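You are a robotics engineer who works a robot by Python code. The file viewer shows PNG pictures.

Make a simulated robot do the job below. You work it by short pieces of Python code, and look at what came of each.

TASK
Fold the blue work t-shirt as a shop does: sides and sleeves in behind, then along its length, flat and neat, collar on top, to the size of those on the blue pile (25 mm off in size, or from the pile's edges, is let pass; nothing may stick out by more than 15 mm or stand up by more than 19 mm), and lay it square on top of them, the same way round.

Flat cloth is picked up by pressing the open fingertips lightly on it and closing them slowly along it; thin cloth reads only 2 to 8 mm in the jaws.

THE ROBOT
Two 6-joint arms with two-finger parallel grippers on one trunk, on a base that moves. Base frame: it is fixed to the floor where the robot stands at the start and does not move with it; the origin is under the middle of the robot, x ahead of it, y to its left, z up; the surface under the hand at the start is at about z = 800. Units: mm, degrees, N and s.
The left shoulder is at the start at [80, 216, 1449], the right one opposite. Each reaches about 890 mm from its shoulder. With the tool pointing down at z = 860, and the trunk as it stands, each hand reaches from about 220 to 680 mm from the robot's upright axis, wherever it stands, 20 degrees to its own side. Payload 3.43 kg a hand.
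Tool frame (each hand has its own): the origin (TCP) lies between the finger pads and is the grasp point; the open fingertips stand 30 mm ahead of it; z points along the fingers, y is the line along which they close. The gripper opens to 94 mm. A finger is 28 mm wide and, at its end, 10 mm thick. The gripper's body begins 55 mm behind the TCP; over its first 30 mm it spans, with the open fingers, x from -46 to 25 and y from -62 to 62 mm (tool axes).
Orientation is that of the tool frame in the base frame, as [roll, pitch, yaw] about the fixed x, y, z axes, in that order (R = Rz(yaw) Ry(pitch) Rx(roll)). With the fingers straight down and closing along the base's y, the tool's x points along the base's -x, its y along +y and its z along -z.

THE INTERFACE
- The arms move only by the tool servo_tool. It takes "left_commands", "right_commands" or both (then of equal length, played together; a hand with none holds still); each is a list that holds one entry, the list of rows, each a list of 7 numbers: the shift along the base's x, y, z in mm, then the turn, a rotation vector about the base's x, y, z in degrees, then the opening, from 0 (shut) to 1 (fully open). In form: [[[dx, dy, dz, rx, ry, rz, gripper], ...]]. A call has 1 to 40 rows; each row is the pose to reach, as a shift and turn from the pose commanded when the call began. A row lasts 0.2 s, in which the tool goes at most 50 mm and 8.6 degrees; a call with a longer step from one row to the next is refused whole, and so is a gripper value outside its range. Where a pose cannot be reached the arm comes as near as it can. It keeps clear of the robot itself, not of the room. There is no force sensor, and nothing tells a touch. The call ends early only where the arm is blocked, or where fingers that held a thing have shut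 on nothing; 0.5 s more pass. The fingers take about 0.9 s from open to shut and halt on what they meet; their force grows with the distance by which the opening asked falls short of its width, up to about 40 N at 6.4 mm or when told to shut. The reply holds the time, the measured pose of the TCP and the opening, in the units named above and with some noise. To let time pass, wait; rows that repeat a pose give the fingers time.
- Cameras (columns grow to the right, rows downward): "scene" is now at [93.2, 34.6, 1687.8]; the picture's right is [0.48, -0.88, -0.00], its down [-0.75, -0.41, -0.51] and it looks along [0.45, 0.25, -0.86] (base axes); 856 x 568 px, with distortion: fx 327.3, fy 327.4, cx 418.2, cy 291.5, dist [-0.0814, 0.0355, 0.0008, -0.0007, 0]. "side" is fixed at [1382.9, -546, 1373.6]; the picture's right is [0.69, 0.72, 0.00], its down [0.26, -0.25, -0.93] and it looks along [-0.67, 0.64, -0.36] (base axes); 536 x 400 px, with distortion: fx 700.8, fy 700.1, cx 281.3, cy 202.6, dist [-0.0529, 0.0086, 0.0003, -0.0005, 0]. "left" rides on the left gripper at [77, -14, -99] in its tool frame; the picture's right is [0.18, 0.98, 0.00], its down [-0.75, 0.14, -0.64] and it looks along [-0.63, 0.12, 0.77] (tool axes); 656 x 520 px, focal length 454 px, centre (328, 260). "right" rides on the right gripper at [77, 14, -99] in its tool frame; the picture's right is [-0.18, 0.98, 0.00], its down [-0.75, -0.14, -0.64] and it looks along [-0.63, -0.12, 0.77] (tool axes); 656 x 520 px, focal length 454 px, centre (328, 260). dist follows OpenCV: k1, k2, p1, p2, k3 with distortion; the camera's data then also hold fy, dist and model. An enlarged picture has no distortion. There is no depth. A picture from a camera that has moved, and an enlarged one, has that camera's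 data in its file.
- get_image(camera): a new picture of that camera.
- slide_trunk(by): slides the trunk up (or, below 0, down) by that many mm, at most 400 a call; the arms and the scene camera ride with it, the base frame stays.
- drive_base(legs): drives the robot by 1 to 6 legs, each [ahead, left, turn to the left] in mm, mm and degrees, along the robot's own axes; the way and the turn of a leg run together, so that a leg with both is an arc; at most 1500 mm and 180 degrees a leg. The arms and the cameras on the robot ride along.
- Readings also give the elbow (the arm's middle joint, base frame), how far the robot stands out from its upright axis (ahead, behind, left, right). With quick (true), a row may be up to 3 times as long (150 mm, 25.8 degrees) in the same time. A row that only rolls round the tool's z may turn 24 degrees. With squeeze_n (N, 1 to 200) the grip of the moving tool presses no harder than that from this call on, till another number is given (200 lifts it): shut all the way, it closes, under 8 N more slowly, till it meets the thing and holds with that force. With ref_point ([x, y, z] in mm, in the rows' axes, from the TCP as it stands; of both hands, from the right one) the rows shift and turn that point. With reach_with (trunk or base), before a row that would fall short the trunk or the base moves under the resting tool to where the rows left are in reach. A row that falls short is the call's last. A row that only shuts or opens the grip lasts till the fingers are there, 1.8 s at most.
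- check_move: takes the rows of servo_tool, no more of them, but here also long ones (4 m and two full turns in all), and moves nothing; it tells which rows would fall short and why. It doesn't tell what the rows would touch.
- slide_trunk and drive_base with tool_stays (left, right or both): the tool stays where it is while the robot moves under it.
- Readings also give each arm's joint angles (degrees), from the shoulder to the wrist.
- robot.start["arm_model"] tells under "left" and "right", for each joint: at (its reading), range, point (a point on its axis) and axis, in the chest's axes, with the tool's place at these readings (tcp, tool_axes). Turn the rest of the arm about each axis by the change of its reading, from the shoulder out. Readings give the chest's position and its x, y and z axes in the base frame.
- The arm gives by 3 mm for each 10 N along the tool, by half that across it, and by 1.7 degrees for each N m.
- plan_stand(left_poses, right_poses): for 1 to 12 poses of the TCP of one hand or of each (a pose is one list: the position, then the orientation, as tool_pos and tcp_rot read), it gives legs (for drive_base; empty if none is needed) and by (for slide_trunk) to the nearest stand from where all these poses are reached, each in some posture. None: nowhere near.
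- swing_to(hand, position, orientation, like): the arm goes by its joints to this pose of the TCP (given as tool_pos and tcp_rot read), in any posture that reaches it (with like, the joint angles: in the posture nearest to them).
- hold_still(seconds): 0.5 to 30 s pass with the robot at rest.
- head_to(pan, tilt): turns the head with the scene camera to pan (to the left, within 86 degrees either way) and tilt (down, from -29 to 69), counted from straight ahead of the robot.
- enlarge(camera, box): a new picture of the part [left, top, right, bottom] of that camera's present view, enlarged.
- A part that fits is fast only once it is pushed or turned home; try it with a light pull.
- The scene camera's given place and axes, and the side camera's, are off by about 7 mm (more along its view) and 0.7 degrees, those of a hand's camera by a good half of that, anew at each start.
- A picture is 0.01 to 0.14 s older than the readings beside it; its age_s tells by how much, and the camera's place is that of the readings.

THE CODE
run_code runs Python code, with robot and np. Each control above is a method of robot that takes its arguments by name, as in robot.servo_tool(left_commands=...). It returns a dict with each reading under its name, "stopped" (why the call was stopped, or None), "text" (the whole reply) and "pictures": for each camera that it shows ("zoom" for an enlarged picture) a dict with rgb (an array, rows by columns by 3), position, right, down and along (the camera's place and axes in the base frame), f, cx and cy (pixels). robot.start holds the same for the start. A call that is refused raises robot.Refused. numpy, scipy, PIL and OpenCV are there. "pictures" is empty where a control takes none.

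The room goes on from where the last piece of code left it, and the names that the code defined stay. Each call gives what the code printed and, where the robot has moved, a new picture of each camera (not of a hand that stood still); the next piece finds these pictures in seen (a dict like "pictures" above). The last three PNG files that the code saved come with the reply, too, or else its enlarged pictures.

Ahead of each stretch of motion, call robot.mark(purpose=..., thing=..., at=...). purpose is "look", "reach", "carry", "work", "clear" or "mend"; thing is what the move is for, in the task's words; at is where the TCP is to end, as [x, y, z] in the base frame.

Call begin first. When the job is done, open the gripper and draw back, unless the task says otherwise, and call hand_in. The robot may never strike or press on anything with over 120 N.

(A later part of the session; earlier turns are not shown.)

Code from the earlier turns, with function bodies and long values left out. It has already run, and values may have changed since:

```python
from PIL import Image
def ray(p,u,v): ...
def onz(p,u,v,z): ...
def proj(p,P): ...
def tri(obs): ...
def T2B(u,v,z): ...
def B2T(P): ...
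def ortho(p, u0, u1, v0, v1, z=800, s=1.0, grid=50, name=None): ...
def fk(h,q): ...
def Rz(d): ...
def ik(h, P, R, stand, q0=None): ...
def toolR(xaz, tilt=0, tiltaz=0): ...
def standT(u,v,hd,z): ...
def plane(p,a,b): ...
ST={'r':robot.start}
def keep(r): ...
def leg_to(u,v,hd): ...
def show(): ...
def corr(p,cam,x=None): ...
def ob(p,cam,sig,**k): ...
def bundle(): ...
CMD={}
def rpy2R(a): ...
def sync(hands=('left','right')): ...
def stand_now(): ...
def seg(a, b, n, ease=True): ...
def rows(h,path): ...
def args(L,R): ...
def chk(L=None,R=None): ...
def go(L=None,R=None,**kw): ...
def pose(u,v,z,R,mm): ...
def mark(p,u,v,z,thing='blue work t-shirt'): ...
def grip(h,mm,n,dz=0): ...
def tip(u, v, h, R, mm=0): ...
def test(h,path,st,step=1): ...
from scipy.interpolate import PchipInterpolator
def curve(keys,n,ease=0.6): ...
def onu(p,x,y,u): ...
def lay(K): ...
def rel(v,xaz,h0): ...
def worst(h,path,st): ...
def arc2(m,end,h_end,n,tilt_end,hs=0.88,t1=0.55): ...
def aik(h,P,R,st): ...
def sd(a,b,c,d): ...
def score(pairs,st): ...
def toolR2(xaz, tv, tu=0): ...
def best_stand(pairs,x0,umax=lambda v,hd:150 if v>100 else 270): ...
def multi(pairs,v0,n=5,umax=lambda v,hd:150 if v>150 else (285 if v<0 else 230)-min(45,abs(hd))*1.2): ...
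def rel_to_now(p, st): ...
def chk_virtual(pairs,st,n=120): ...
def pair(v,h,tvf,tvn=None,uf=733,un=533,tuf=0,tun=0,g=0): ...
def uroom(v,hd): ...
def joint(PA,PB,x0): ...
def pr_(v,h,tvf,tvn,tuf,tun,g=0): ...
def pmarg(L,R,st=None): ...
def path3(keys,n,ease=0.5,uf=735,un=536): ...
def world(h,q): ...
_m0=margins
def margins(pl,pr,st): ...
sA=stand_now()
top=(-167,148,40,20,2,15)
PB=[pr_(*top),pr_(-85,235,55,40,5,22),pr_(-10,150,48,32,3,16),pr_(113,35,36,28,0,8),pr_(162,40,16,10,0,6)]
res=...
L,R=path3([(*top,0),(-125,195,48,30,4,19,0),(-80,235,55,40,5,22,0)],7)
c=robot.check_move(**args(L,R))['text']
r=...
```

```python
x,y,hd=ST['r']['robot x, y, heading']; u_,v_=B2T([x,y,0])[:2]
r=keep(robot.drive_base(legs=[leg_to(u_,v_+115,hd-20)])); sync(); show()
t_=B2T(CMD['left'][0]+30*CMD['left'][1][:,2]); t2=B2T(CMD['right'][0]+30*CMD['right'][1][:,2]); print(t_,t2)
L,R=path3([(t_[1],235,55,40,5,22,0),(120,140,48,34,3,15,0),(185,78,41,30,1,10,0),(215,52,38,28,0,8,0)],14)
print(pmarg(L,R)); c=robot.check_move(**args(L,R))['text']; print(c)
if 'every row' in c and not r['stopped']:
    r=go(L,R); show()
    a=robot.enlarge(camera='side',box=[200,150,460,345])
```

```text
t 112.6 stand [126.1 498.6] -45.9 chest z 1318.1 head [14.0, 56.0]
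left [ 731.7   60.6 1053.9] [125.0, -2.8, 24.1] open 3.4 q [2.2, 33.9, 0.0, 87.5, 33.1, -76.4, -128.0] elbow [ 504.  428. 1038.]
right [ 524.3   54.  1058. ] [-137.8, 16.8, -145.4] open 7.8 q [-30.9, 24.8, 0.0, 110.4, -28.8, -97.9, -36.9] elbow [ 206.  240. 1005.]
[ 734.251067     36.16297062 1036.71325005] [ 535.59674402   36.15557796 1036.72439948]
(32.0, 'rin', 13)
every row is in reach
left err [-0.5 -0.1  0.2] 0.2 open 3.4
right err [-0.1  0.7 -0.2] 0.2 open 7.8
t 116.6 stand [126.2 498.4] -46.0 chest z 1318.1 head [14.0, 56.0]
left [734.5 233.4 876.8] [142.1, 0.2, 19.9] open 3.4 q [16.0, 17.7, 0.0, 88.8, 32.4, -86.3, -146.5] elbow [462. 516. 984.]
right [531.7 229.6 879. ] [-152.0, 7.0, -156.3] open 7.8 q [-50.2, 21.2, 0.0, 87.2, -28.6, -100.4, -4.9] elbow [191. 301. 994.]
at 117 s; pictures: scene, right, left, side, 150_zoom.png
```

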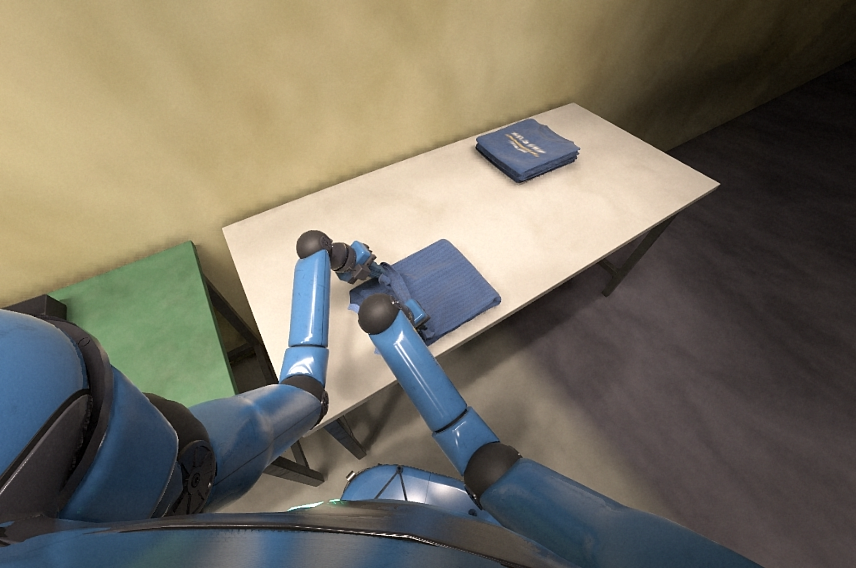

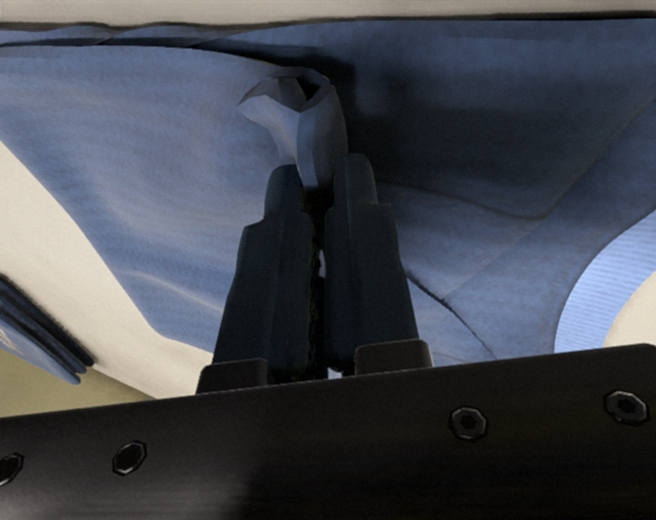

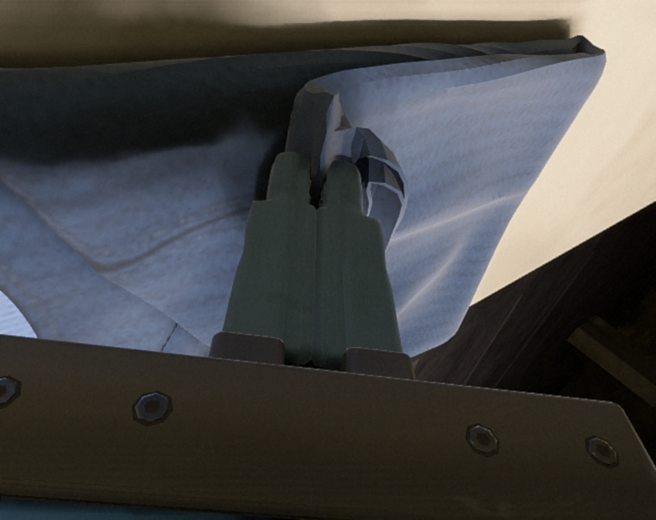

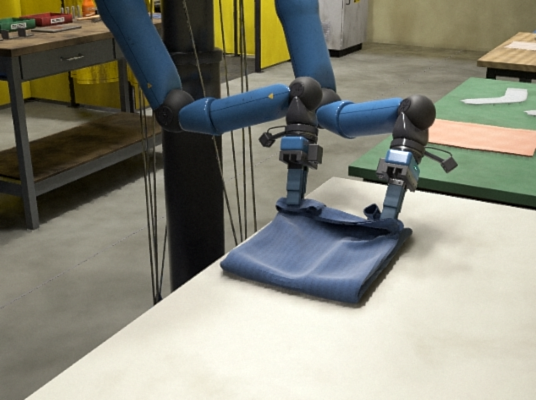

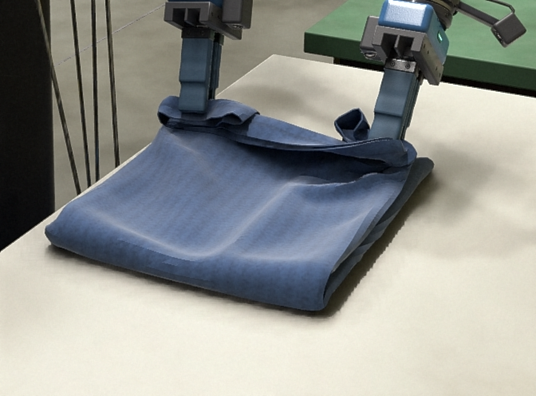

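```python
S6=dict(seen)
b=robot.enlarge(camera='scene',box=[335,225,520,360])
pb=corr(b['pictures']['zoom'],'scene'); pa=corr(a['pictures']['zoom'],'side')
pl=corr(S6['left'],'left'); pr=corr(S6['right'],'right'); ps=corr(S6['scene'],'scene'); pd=corr(S6['side'],'side')
print('far fold corner',B2T(tri([(pl,603,55),(pa,325,292),(ps,444,239)])[0]).round())
print('near fold corner',B2T(tri([(pa,46,232),(ps,501,299)])[0]).round())
print('bottom line',[B2T(onz(pa,*uv,803)).round() for uv in [(55,247),(190,286),(320,311)]])
i1=ortho(pb,460,820,-80,380,818,1.6,50); i2=ortho(pa,460,820,-80,380,818,1.6,50)
Image.fromarray(np.hstack([i1,i2])).save('o1.png'); Image.fromarray(b['pictures']['zoom']['rgb']).save('o2.png')
```

```text
far fold corner [766. -19. 827.]
near fold corner [507. -26. 821.]
bottom line [array([509., -18., 803.]), array([649., -28., 803.]), array([762., -17., 803.])]
at 119 s; pictures: o1.png, o2.png
```

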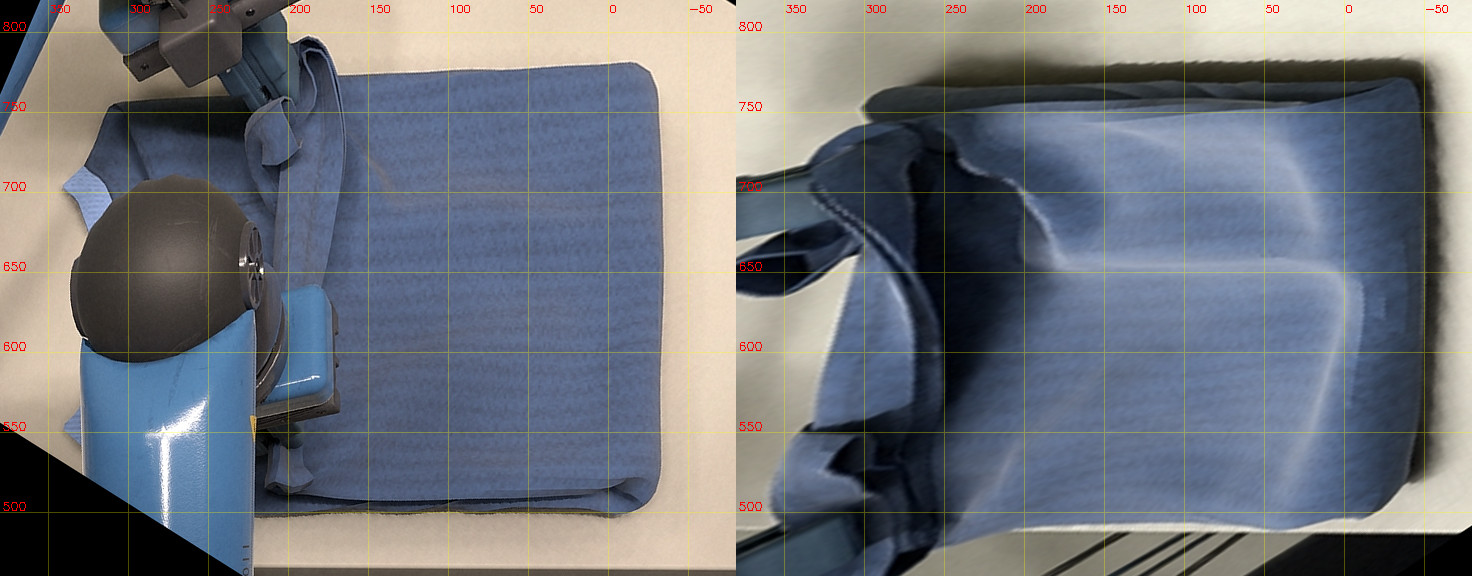

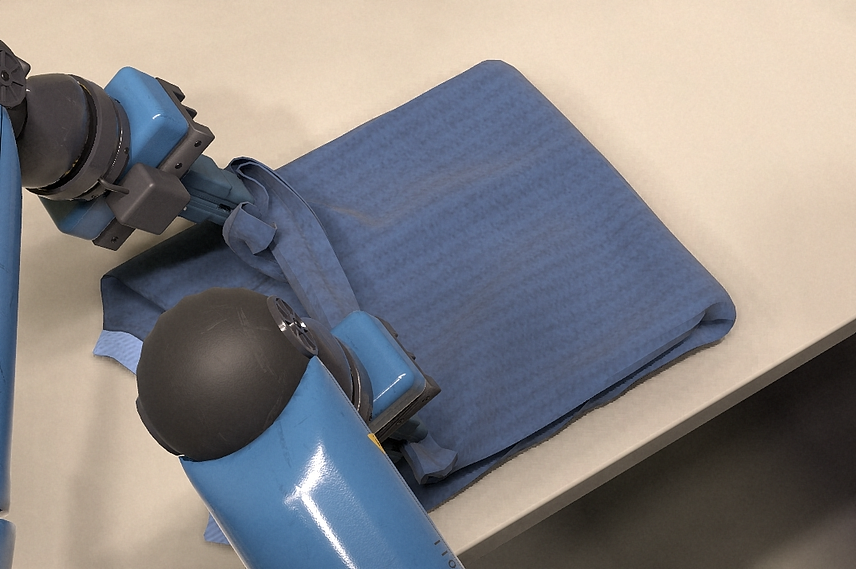

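```python
L,R=path3([(215,52,38,28,0,8,0),(233,42,37,27,0,6,0),(250,35,36,25,0,4,0)],6)
print(pmarg(L,R)); c=robot.check_move(**args(L,R))['text']; print(c)
def look3():
    a=robot.enlarge(camera='side',box=[200,150,460,345]); b=robot.enlarge(camera='scene',box=[335,225,520,360])
    pb=corr(b['pictures']['zoom'],'scene'); pa=corr(a['pictures']['zoom'],'side')
    ortho(pb,460,820,-80,380,818,2,20,'o1.png'); Image.fromarray(pb['rgb']).save('o2.png'); Image.fromarray(pa['rgb']).save('o3.png'); return pa,pb
if 'every row' in c:
    r=go(L,R); show(); pa,pb=look3()
```

```text
(17.6, 'rin', 5)
every row is in reach
left err [ 0.2  0.2 -0.1] 0.4 open 3.4
right err [-0.5  0.8 -0.1] 0.1 open 7.8
t 123.3 stand [126.2 498.4] -46.0 chest z 1318.1 head [14.0, 56.0]
left [735.2 267.8 860.2] [144.1, 0.3, 19.8] open 3.4 q [19.3, 15.4, 0.0, 89.9, 31.8, -88.0, -149.7] elbow [454. 530. 979.]
right [533.4 263.5 863. ] [-154.9, 3.6, -158.2] open 7.8 q [-53.0, 23.8, 0.0, 81.3, -26.0, -102.6, -0.1] elbow [ 205.  311. 1002.]
at 123 s; pictures: scene, right, left, side, o1.png, o2.png, o3.png
```

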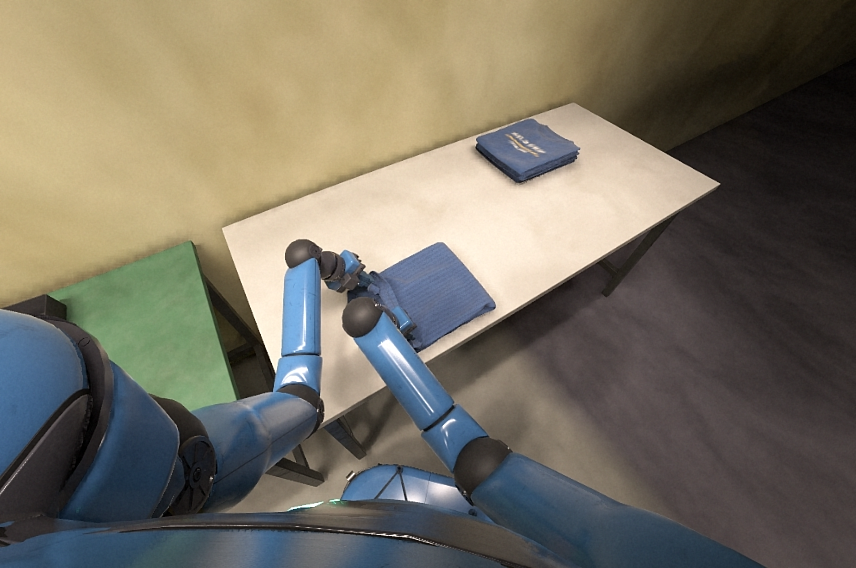

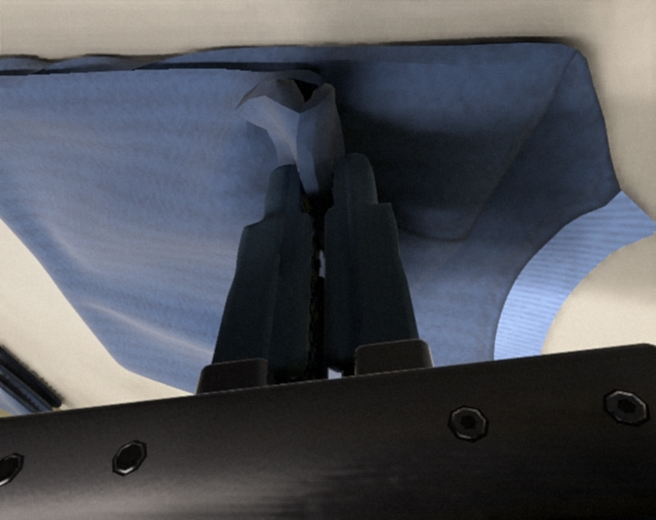

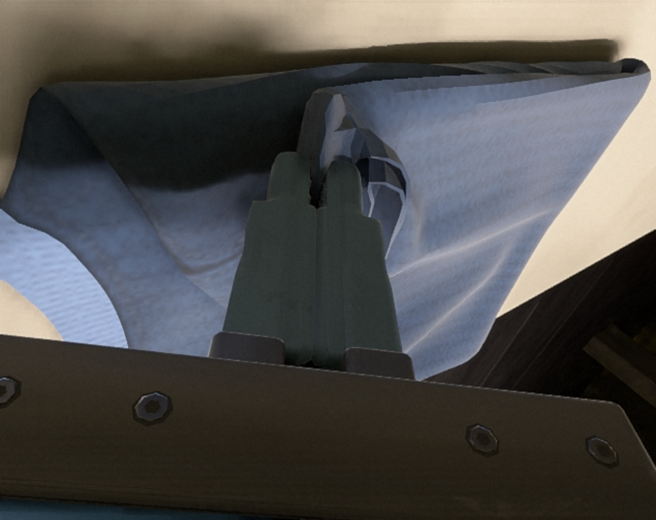

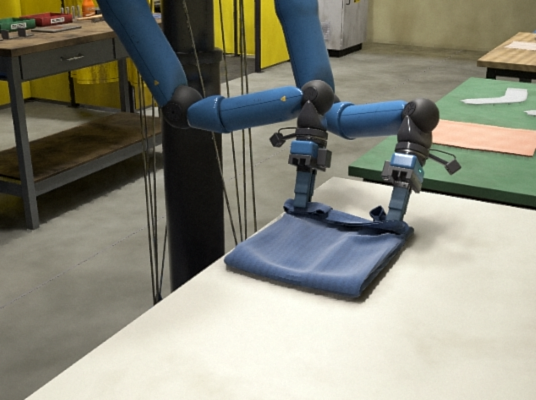

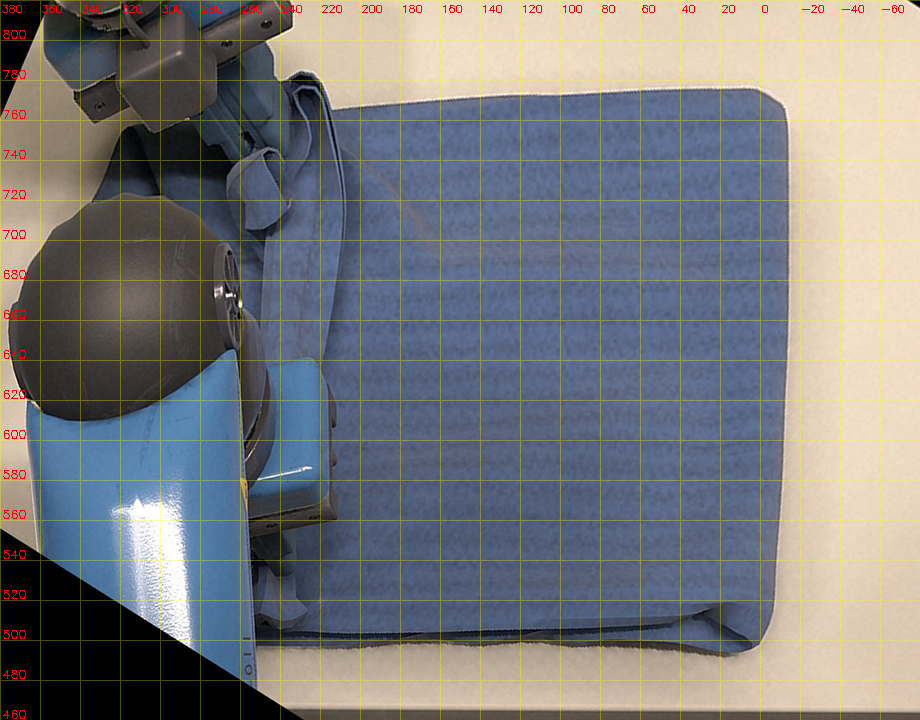

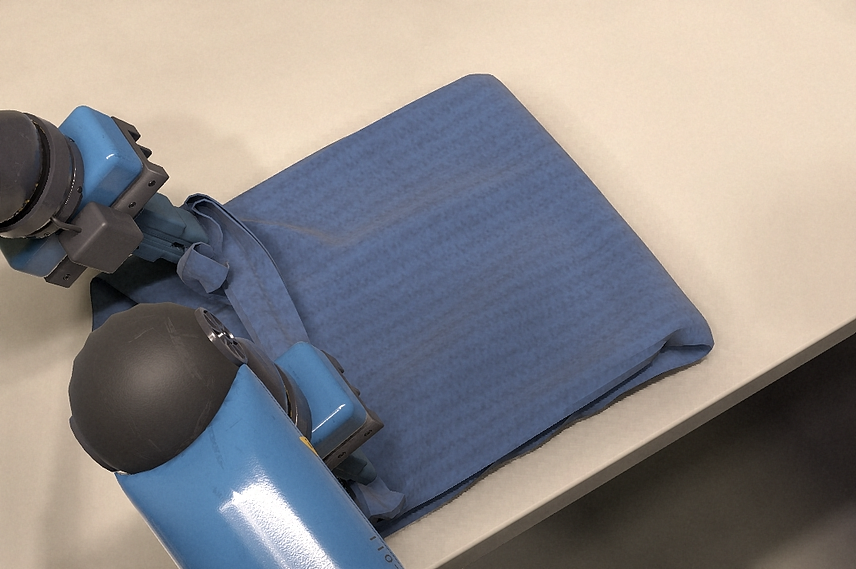

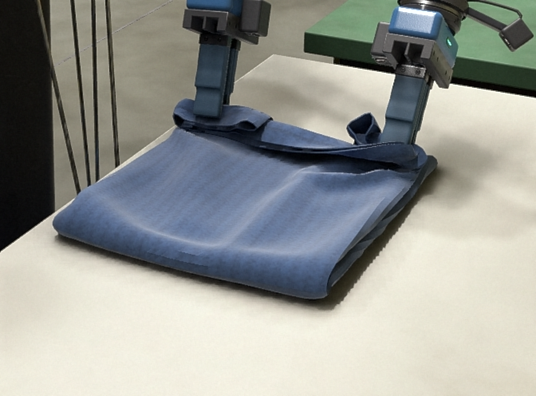

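```python
ks=[(251,35,34,24,0,4,12),(253,35,31,22,0,4,22),(257,34,26,17,0,5,28),(266,32,19,12,0,5,30),(279,30,12,7,0,5,30),(294,28,7,2,0,6,30),(310,27,3,-1,0,6,30),(326,27,0,-4,0,7,30),(341,27,0,-7,0,8,30),(352,32,0,-9,0,10,30),(356,46,0,-10,0,13,34)]
P=[pair(v,h,a,b,735,536,c,d,g) for v,h,a,b,c,d,g in ks]; L=[p[0] for p in P]; R=[p[1] for p in P]
print([score([p],stand_now())[:2] for p in P]); c=robot.check_move(**args(L,R))['text']; print(c)
```

```text
[(19.2, 'rin'), (22.3, 'rin'), (31.0, 'rin'), (37.3, 'rin'), (41.5, 'rin'), (40.4, 'lq6'), (31.0, 'lq6'), (23.4, 'lq6'), (20.8, 'lq6'), (15.7, 'lq6'), (5.9, 'lq6')]
every row is in reach
at 126 s; pictures: scene, side
```

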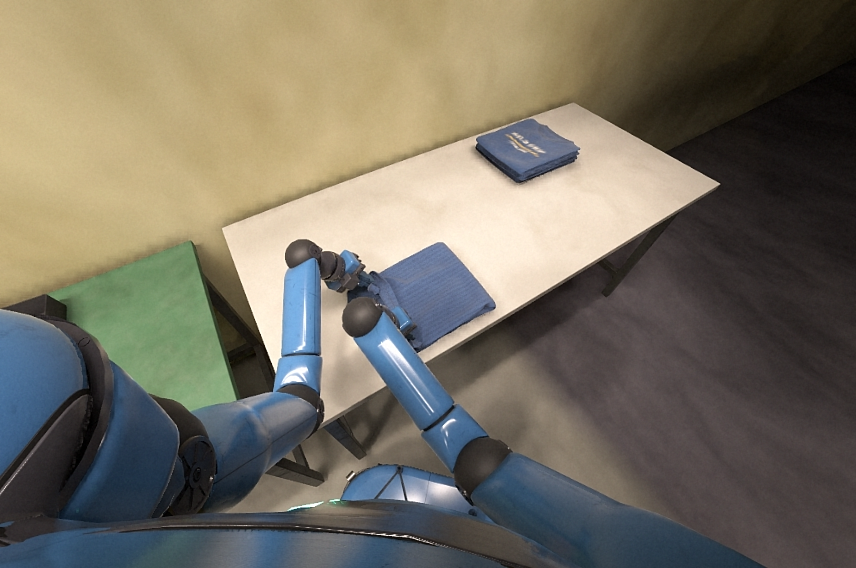

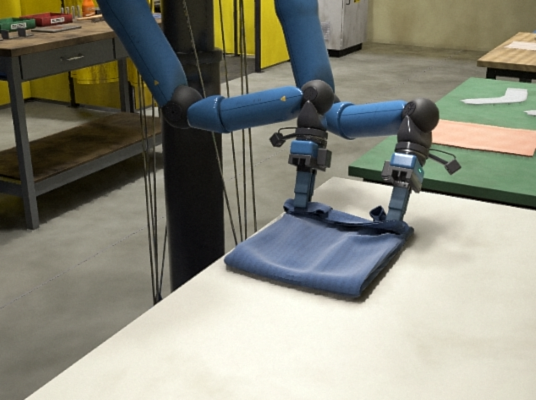

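```python
mark('clear',735,356,877)
r=go(L[:6],R[:6]); show()
a=robot.enlarge(camera='side',box=[250,170,430,290])
```

```text
left err [ 0.2 -0.2  0.6] 0.2 open 30.5
right err [ 0.1  0.9 -0.1] 0.2 open 31.1
t 127.9 stand [126.2 498.4] -46.0 chest z 1318.1 head [14.0, 56.0]
left [735.2 297.5 859.4] [173.1, 0.1, 19.9] open 30.5 q [12.2, 21.6, 0.0, 87.4, 6.0, -105.1, -144.7] elbow [475. 495. 995.]
right [533.  296.  858.7] [-177.8, 6.0, -159.7] open 31.1 q [-47.7, 22.4, 0.0, 86.1, -2.4, -102.5, 1.0] elbow [198. 294. 997.]
at 128 s; pictures: scene, right, left, side, 161_zoom.png
```

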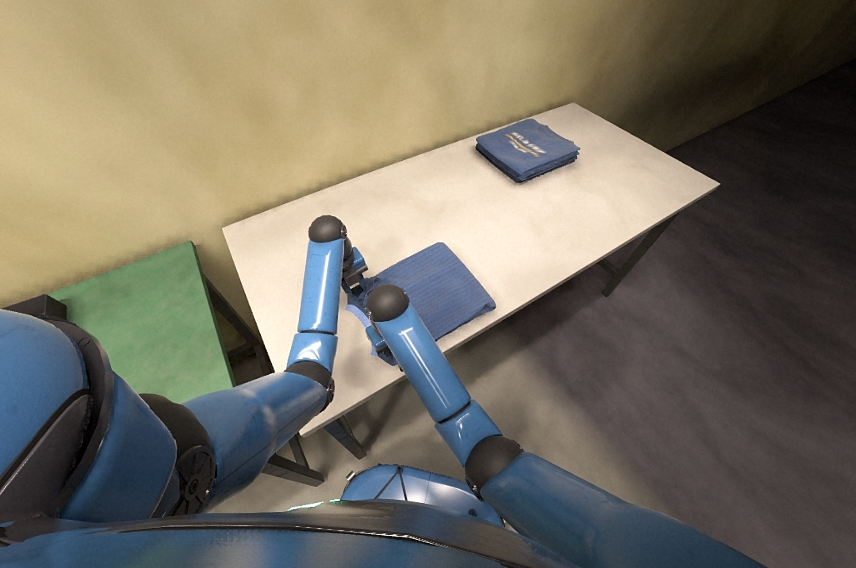

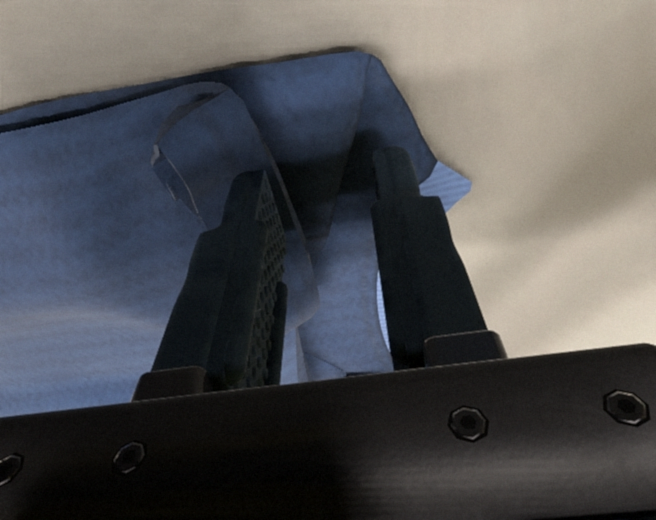

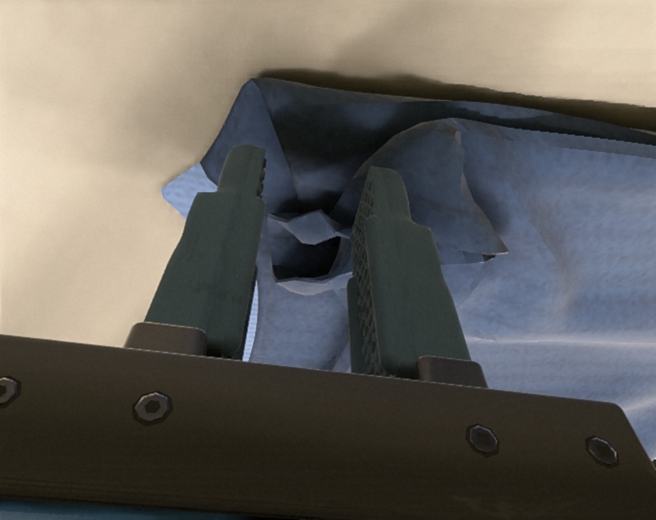

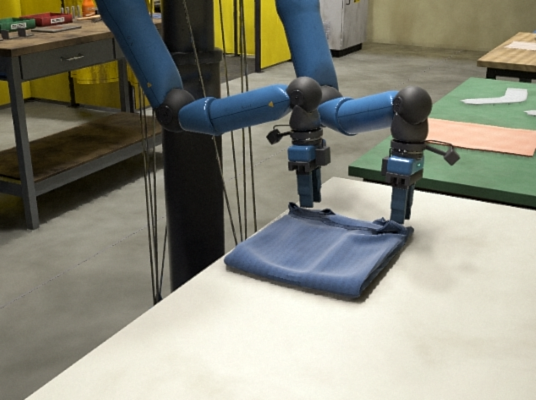

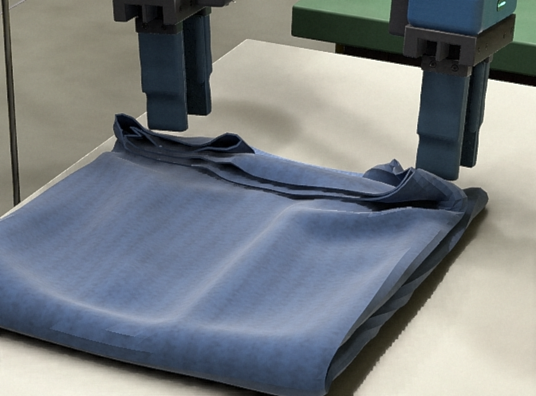

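```python
S7=dict(seen)
za=robot.enlarge(camera='side',box=[280,190,360,250])['pictures']['zoom']
zb=robot.enlarge(camera='side',box=[340,195,420,255])['pictures']['zoom']
zs_=robot.enlarge(camera='scene',box=[340,250,450,360])['pictures']['zoom']
pl=corr(S7['left'],'left'); pr=corr(S7['right'],'right'); pa=corr(a['pictures']['zoom'],'side')
for n,o in dict(nearcorner=[(pr,155,148),(pa,117,115)],farpeak=[(pl,508,253),(pa,413,168)],farcorner=[(pl,455,120),(pa,466,212)],farsh=[(pl,252,78),(pa,482,189)]).items():
    P,e=tri(o); print(n,B2T(P).round(),e)
```

```text
nearcorner [504. 255. 845.] [0.3, 0.3]
farpeak [732. 233. 855.] [1.2, 1.2]
farcorner [763. 251. 824.] [1.1, 1.1]
farsh [759. 315. 814.] [3.0, 3.0]
at 129 s; pictures: 163_zoom.png, 164_zoom.png, 165_zoom.png
```

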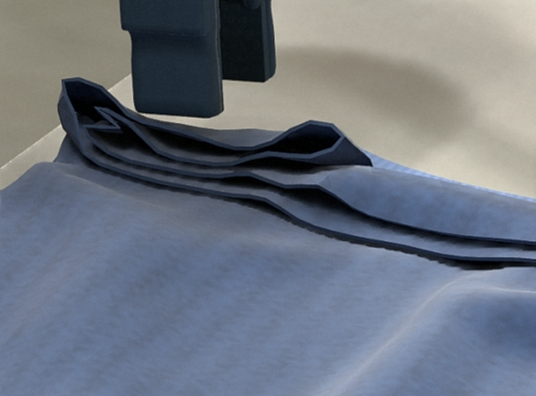

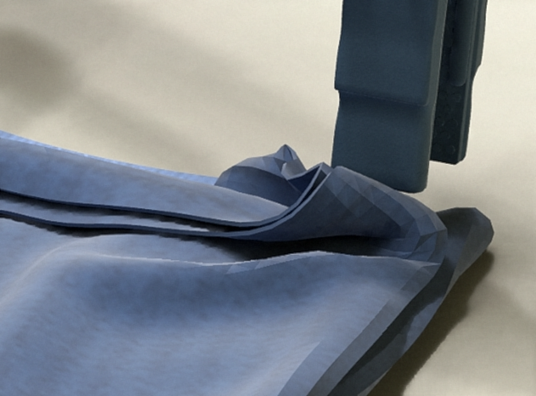

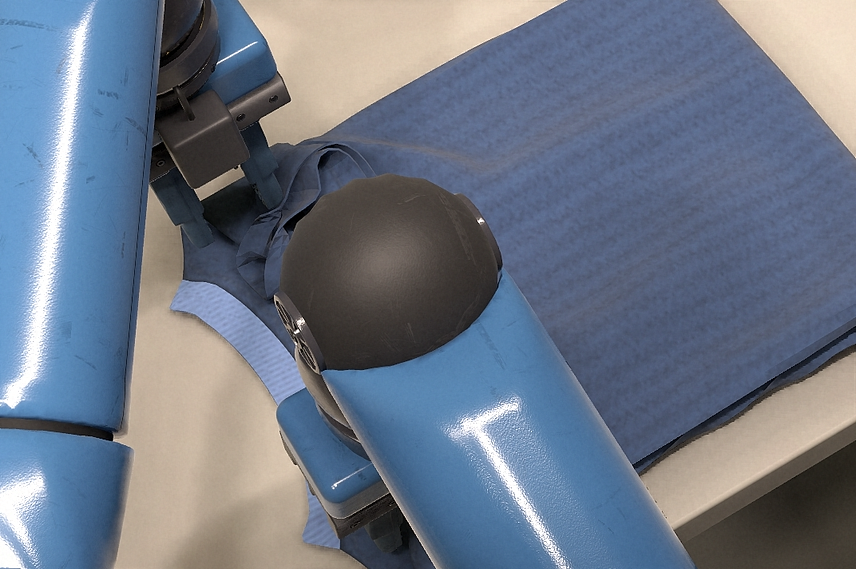

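```python
def keys_path(keys,n,ease=0.3):
    # keys: v,h_far,h_near,tvf,tvn,tuf,tun,g,uf,un
    K=curve(keys,n,ease); Ls=[];Rs=[]
    for v,hf,hn,a,b,c,d,g,uf,un in K:
        Ls.append(tip(uf,v,hf,toolR2(0,a,c),g)); Rs.append(tip(un,v,hn,toolR2(180,b,d),g))
    return Ls,Rs
L,R=keys_path([(294,28,28,7,2,0,6,30,735,536),(290,58,54,6,2,2,7,30,734,537),(250,68,62,2,0,3,7,30,732,539),(205,58,52,-4,-4,1,4,30,730,540),(188,36,32,-6,-6,0,2,30,729,540),(190,23,20,-6,-6,0,0,30,729,540)],12)
print(pmarg(L,R)); c=robot.check_move(**args(L,R))['text']; print(c)
if 'every row' in c:
    mark('mend',729,345,855)
    r=go(L,R); show()
    a=robot.enlarge(camera='side',box=[250,170,430,290])
```

```text
(21.8, 'lq6', 3)
every row is in reach
left err [-0.3  0.3 -0. ] 0.2 open 30.5
right err [-1.   0.6  0.1] 0.2 open 29.1
t 131.8 stand [126.2 498.4] -46.0 chest z 1318.1 head [14.0, 56.0]
left [728.7 187.2 853.8] [-174.2, 0.0, 20.0] open 30.5 q [-1.2, 39.0, 0.0, 57.3, -4.0, -100.5, -133.5] elbow [ 511.  400. 1060.]
right [539.  187.4 850.9] [174.1, -0.1, -159.8] open 29.1 q [-32.5, 29.3, 0.0, 73.7, 6.0, -104.3, -12.1] elbow [ 230.  240. 1020.]
at 132 s; pictures: scene, right, left, side, 168_zoom.png
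```

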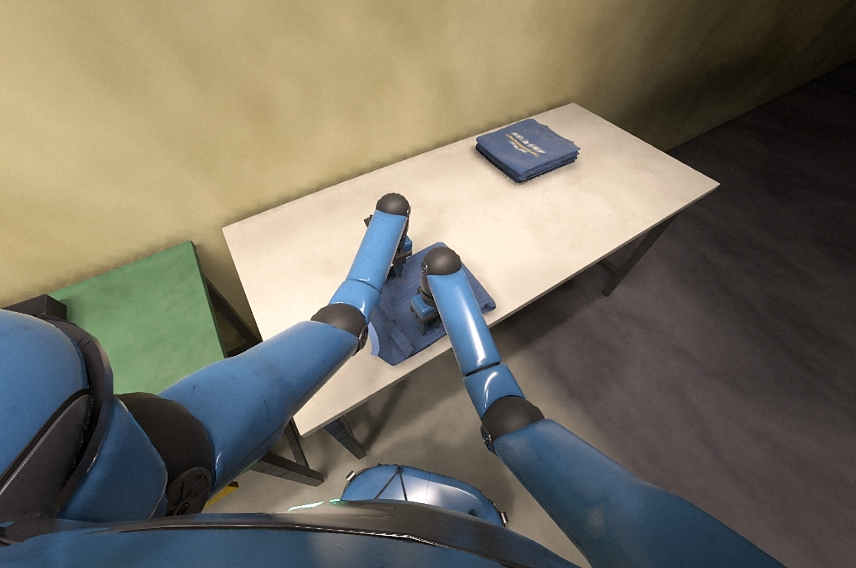

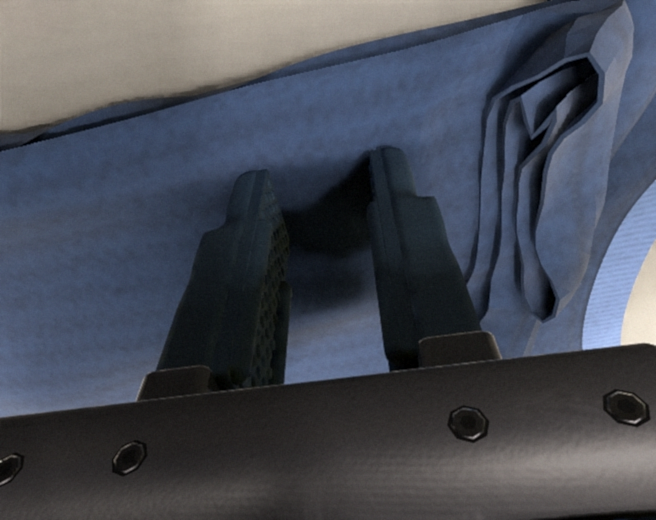

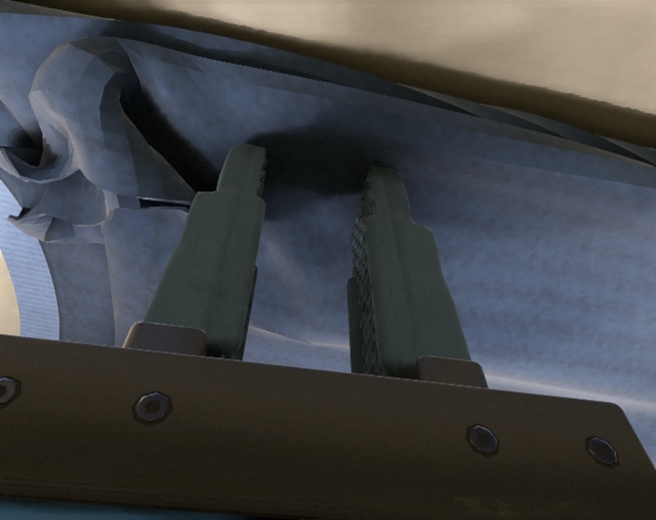

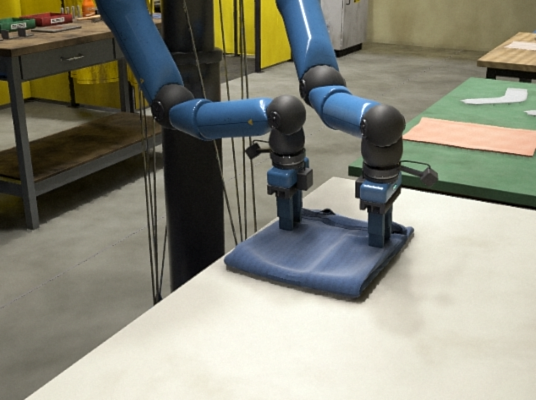

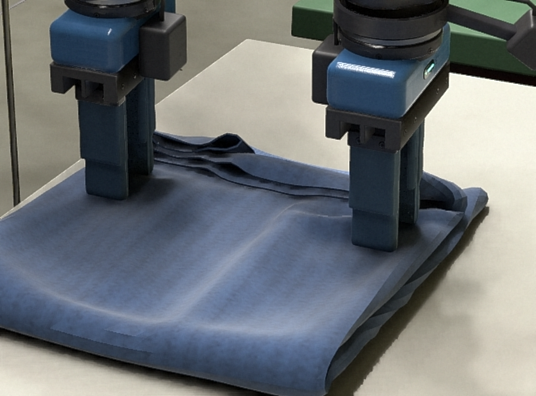

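```python
L,R=keys_path([(190,23,20,-6,-6,0,0,30,729,540),(215,22,18,-6,-6,0,1,30,730,539),(262,21,17,-5,-6,0,3,30,731,538)],9)
print(pmarg(L,R)); r=go(L,R); show()
a=robot.enlarge(camera='side',box=[250,170,430,290])
```

```text
(33.9, 'lq6', 8)
left err [ 0.2 -0.3  0.4] 0.4 open 30.0
right err [-0.   0.1 -0.1] 0.2 open 29.1
t 135.1 stand [126.2 498.4] -46.0 chest z 1318.1 head [14.0, 56.0]
left [731.2 259.  852.3] [-174.8, 0.3, 20.0] open 30.0 q [4.6, 29.3, 0.0, 73.9, -3.9, -106.8, -139.7] elbow [ 493.  451. 1020.]
right [536.4 259.  847.7] [173.8, 3.0, -160.4] open 29.1 q [-40.0, 24.8, 0.0, 80.3, 6.6, -102.5, -4.0] elbow [ 211.  269. 1005.]
at 135 s; pictures: scene, right, left, side, 171_zoom.png
```

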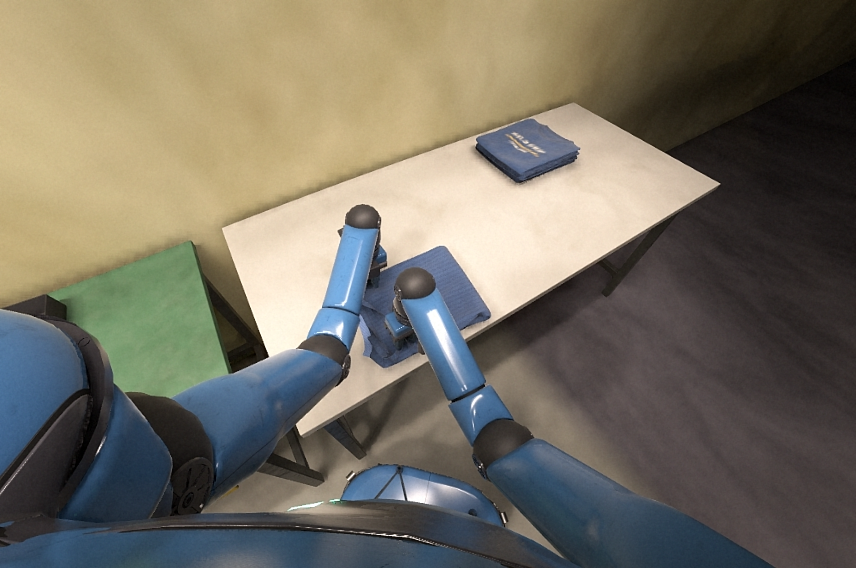

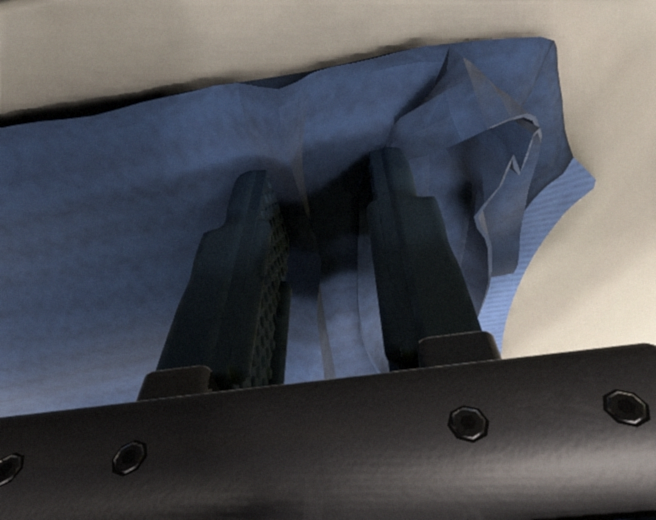

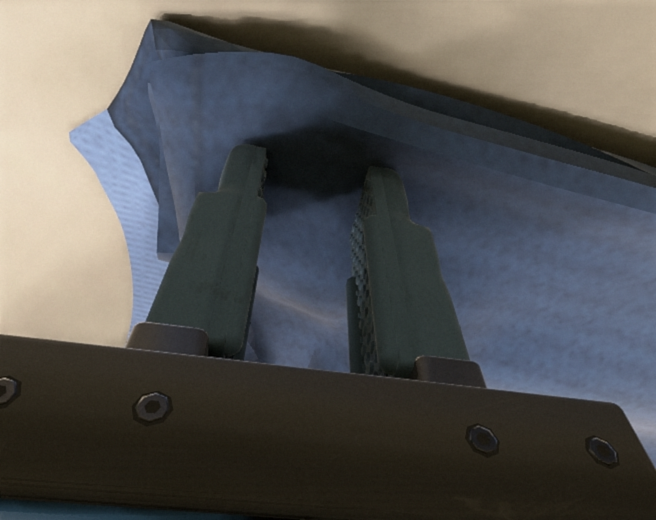

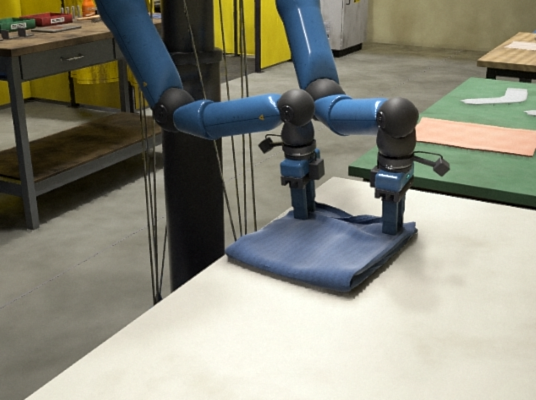

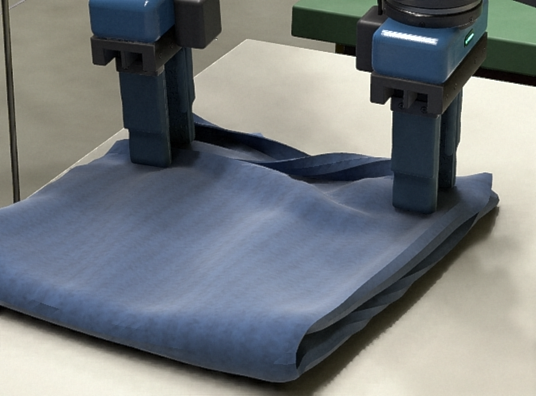

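```python
za=robot.enlarge(camera='side',box=[285,190,395,255])['pictures']['zoom']
zs_=robot.enlarge(camera='scene',box=[340,235,500,380])['pictures']['zoom']
ortho(corr(zs_,'scene'),440,820,-60,400,818,2,20,'o1.png'); Image.fromarray(za['rgb']).save('o2.png');Image.fromarray(zs_['rgb']).save('o3.png')
pl=corr(seen['left'],'left'); pr=corr(seen['right'],'right')
print('near',[B2T(onz(pr,*uv,z)).round() for uv,z in [((552,38),812),((595,183),805),((535,120),830),((0,127),815)]])
print('far',[B2T(onz(pl,*uv,z)).round() for uv,z in [((153,18),812),((69,133),805),((150,85),830),((157,258),820)]])
```

```text
near [array([509., 335., 812.]), array([571., 364., 805.]), array([523., 323., 830.]), array([497., 178., 815.])]
far [array([768., 315., 812.]), array([722., 350., 805.]), array([757., 310., 830.]), array([685., 315., 820.])]
at 136 s; pictures: o1.png, o2.png, o3.png
```

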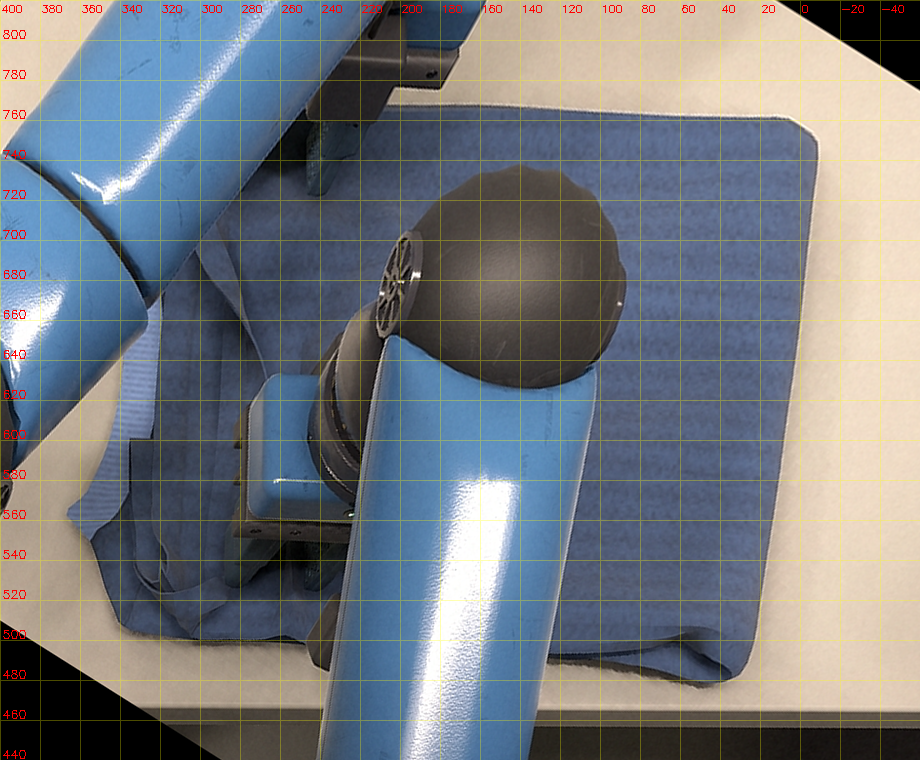

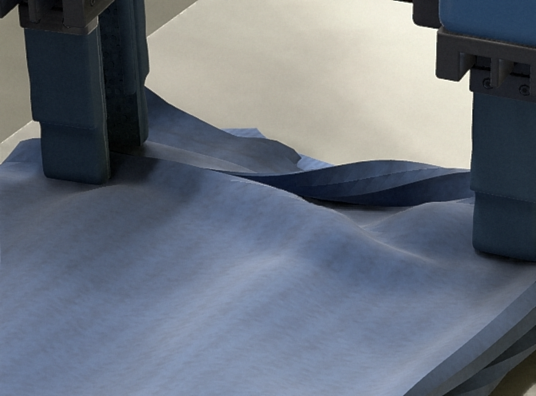

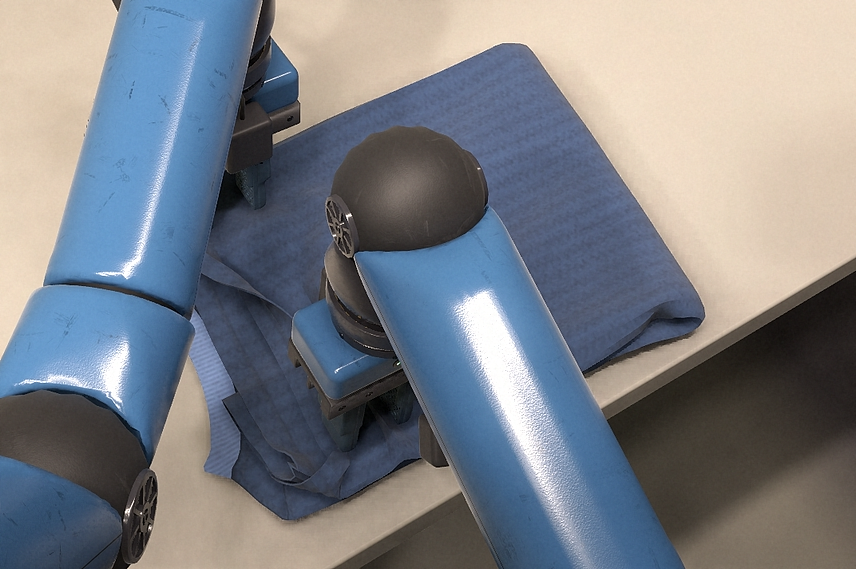

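```python
def hand_path(keys,n,xaz,ease=0.4):
    # keys: u,v,h,tv,tu,g
    K=np.array(keys,float); d=np.r_[0,np.cumsum(np.linalg.norm(np.diff(K[:,:3],axis=0),axis=1)+1e-3)]
    f=PchipInterpolator(d/d[-1],K); t=np.arange(1,n+1)/n; t=(1-ease)*t+ease*(0.5-0.5*np.cos(np.pi*t))
    return [tip(u,v,h,toolR2(xaz,a,b),g) for u,v,h,a,b,g in f(np.clip(t,0,1))]
R=hand_path([(538,262,17,-6,3,30),(538,260,45,-5,3,30),(548,195,58,-2,2,30),(560,122,45,0,0,30),(560,115,15,0,0,30)],12,180)
L=hand_path([(731,262,21,-5,0,30),(731,266,38,0,2,30),(726,280,42,5,4,10),(718,288,34,8,5,0),(712,290,26,8,5,0)],12,0)
L2_=hand_path([(712,290,26,8,5,0),(660,296,21,10,6,0),(610,300,22,12,8,0),(565,303,27,14,10,0),(520,308,31,15,12,0)],18,0)
print(pmarg(L,R),pmarg(L2_,R[-1:]*18)); c=robot.check_move(**args(L+L2_,R+R[-1:]*18))['text']; print(c)
if 'every row' in c:
    mark('mend',515,315,862)
    r=go(L,R); r=go(L2_[:10]); show()
    a=robot.enlarge(camera='side',box=[250,170,430,290]); b=robot.enlarge(camera='scene',box=[340,235,500,380])
```

```text
(27.0, 'rq6', 4) (51.3, 'lq6', 0)
every row is in reach
left err [-0.5  0.1  0.3] 0.2 open 0.0
right err [-0.4  0.9  0.4] 0.1 open 29.1
left err [-0.2  0.9  0.4] 0.3 open 0.0
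t 140.9 stand [126.2 498.4] -46.0 chest z 1318.1 head [14.0, 56.0]
left [598.3 307.7 852.8] [167.6, -7.9, 21.6] open 0.0 q [0.4, -1.3, 0.0, 115.5, 2.8, -99.7, -133.0] elbow [356. 569. 955.]
right [559.5 116.  846.5] [180.0, 0.2, -160.0] open 29.1 q [-27.9, 35.5, 0.0, 62.4, 0.1, -97.7, -17.9] elbow [ 254.  214. 1045.]
at 141 s; pictures: scene, right, left, side, 178_zoom.png, 179_zoom.png
```

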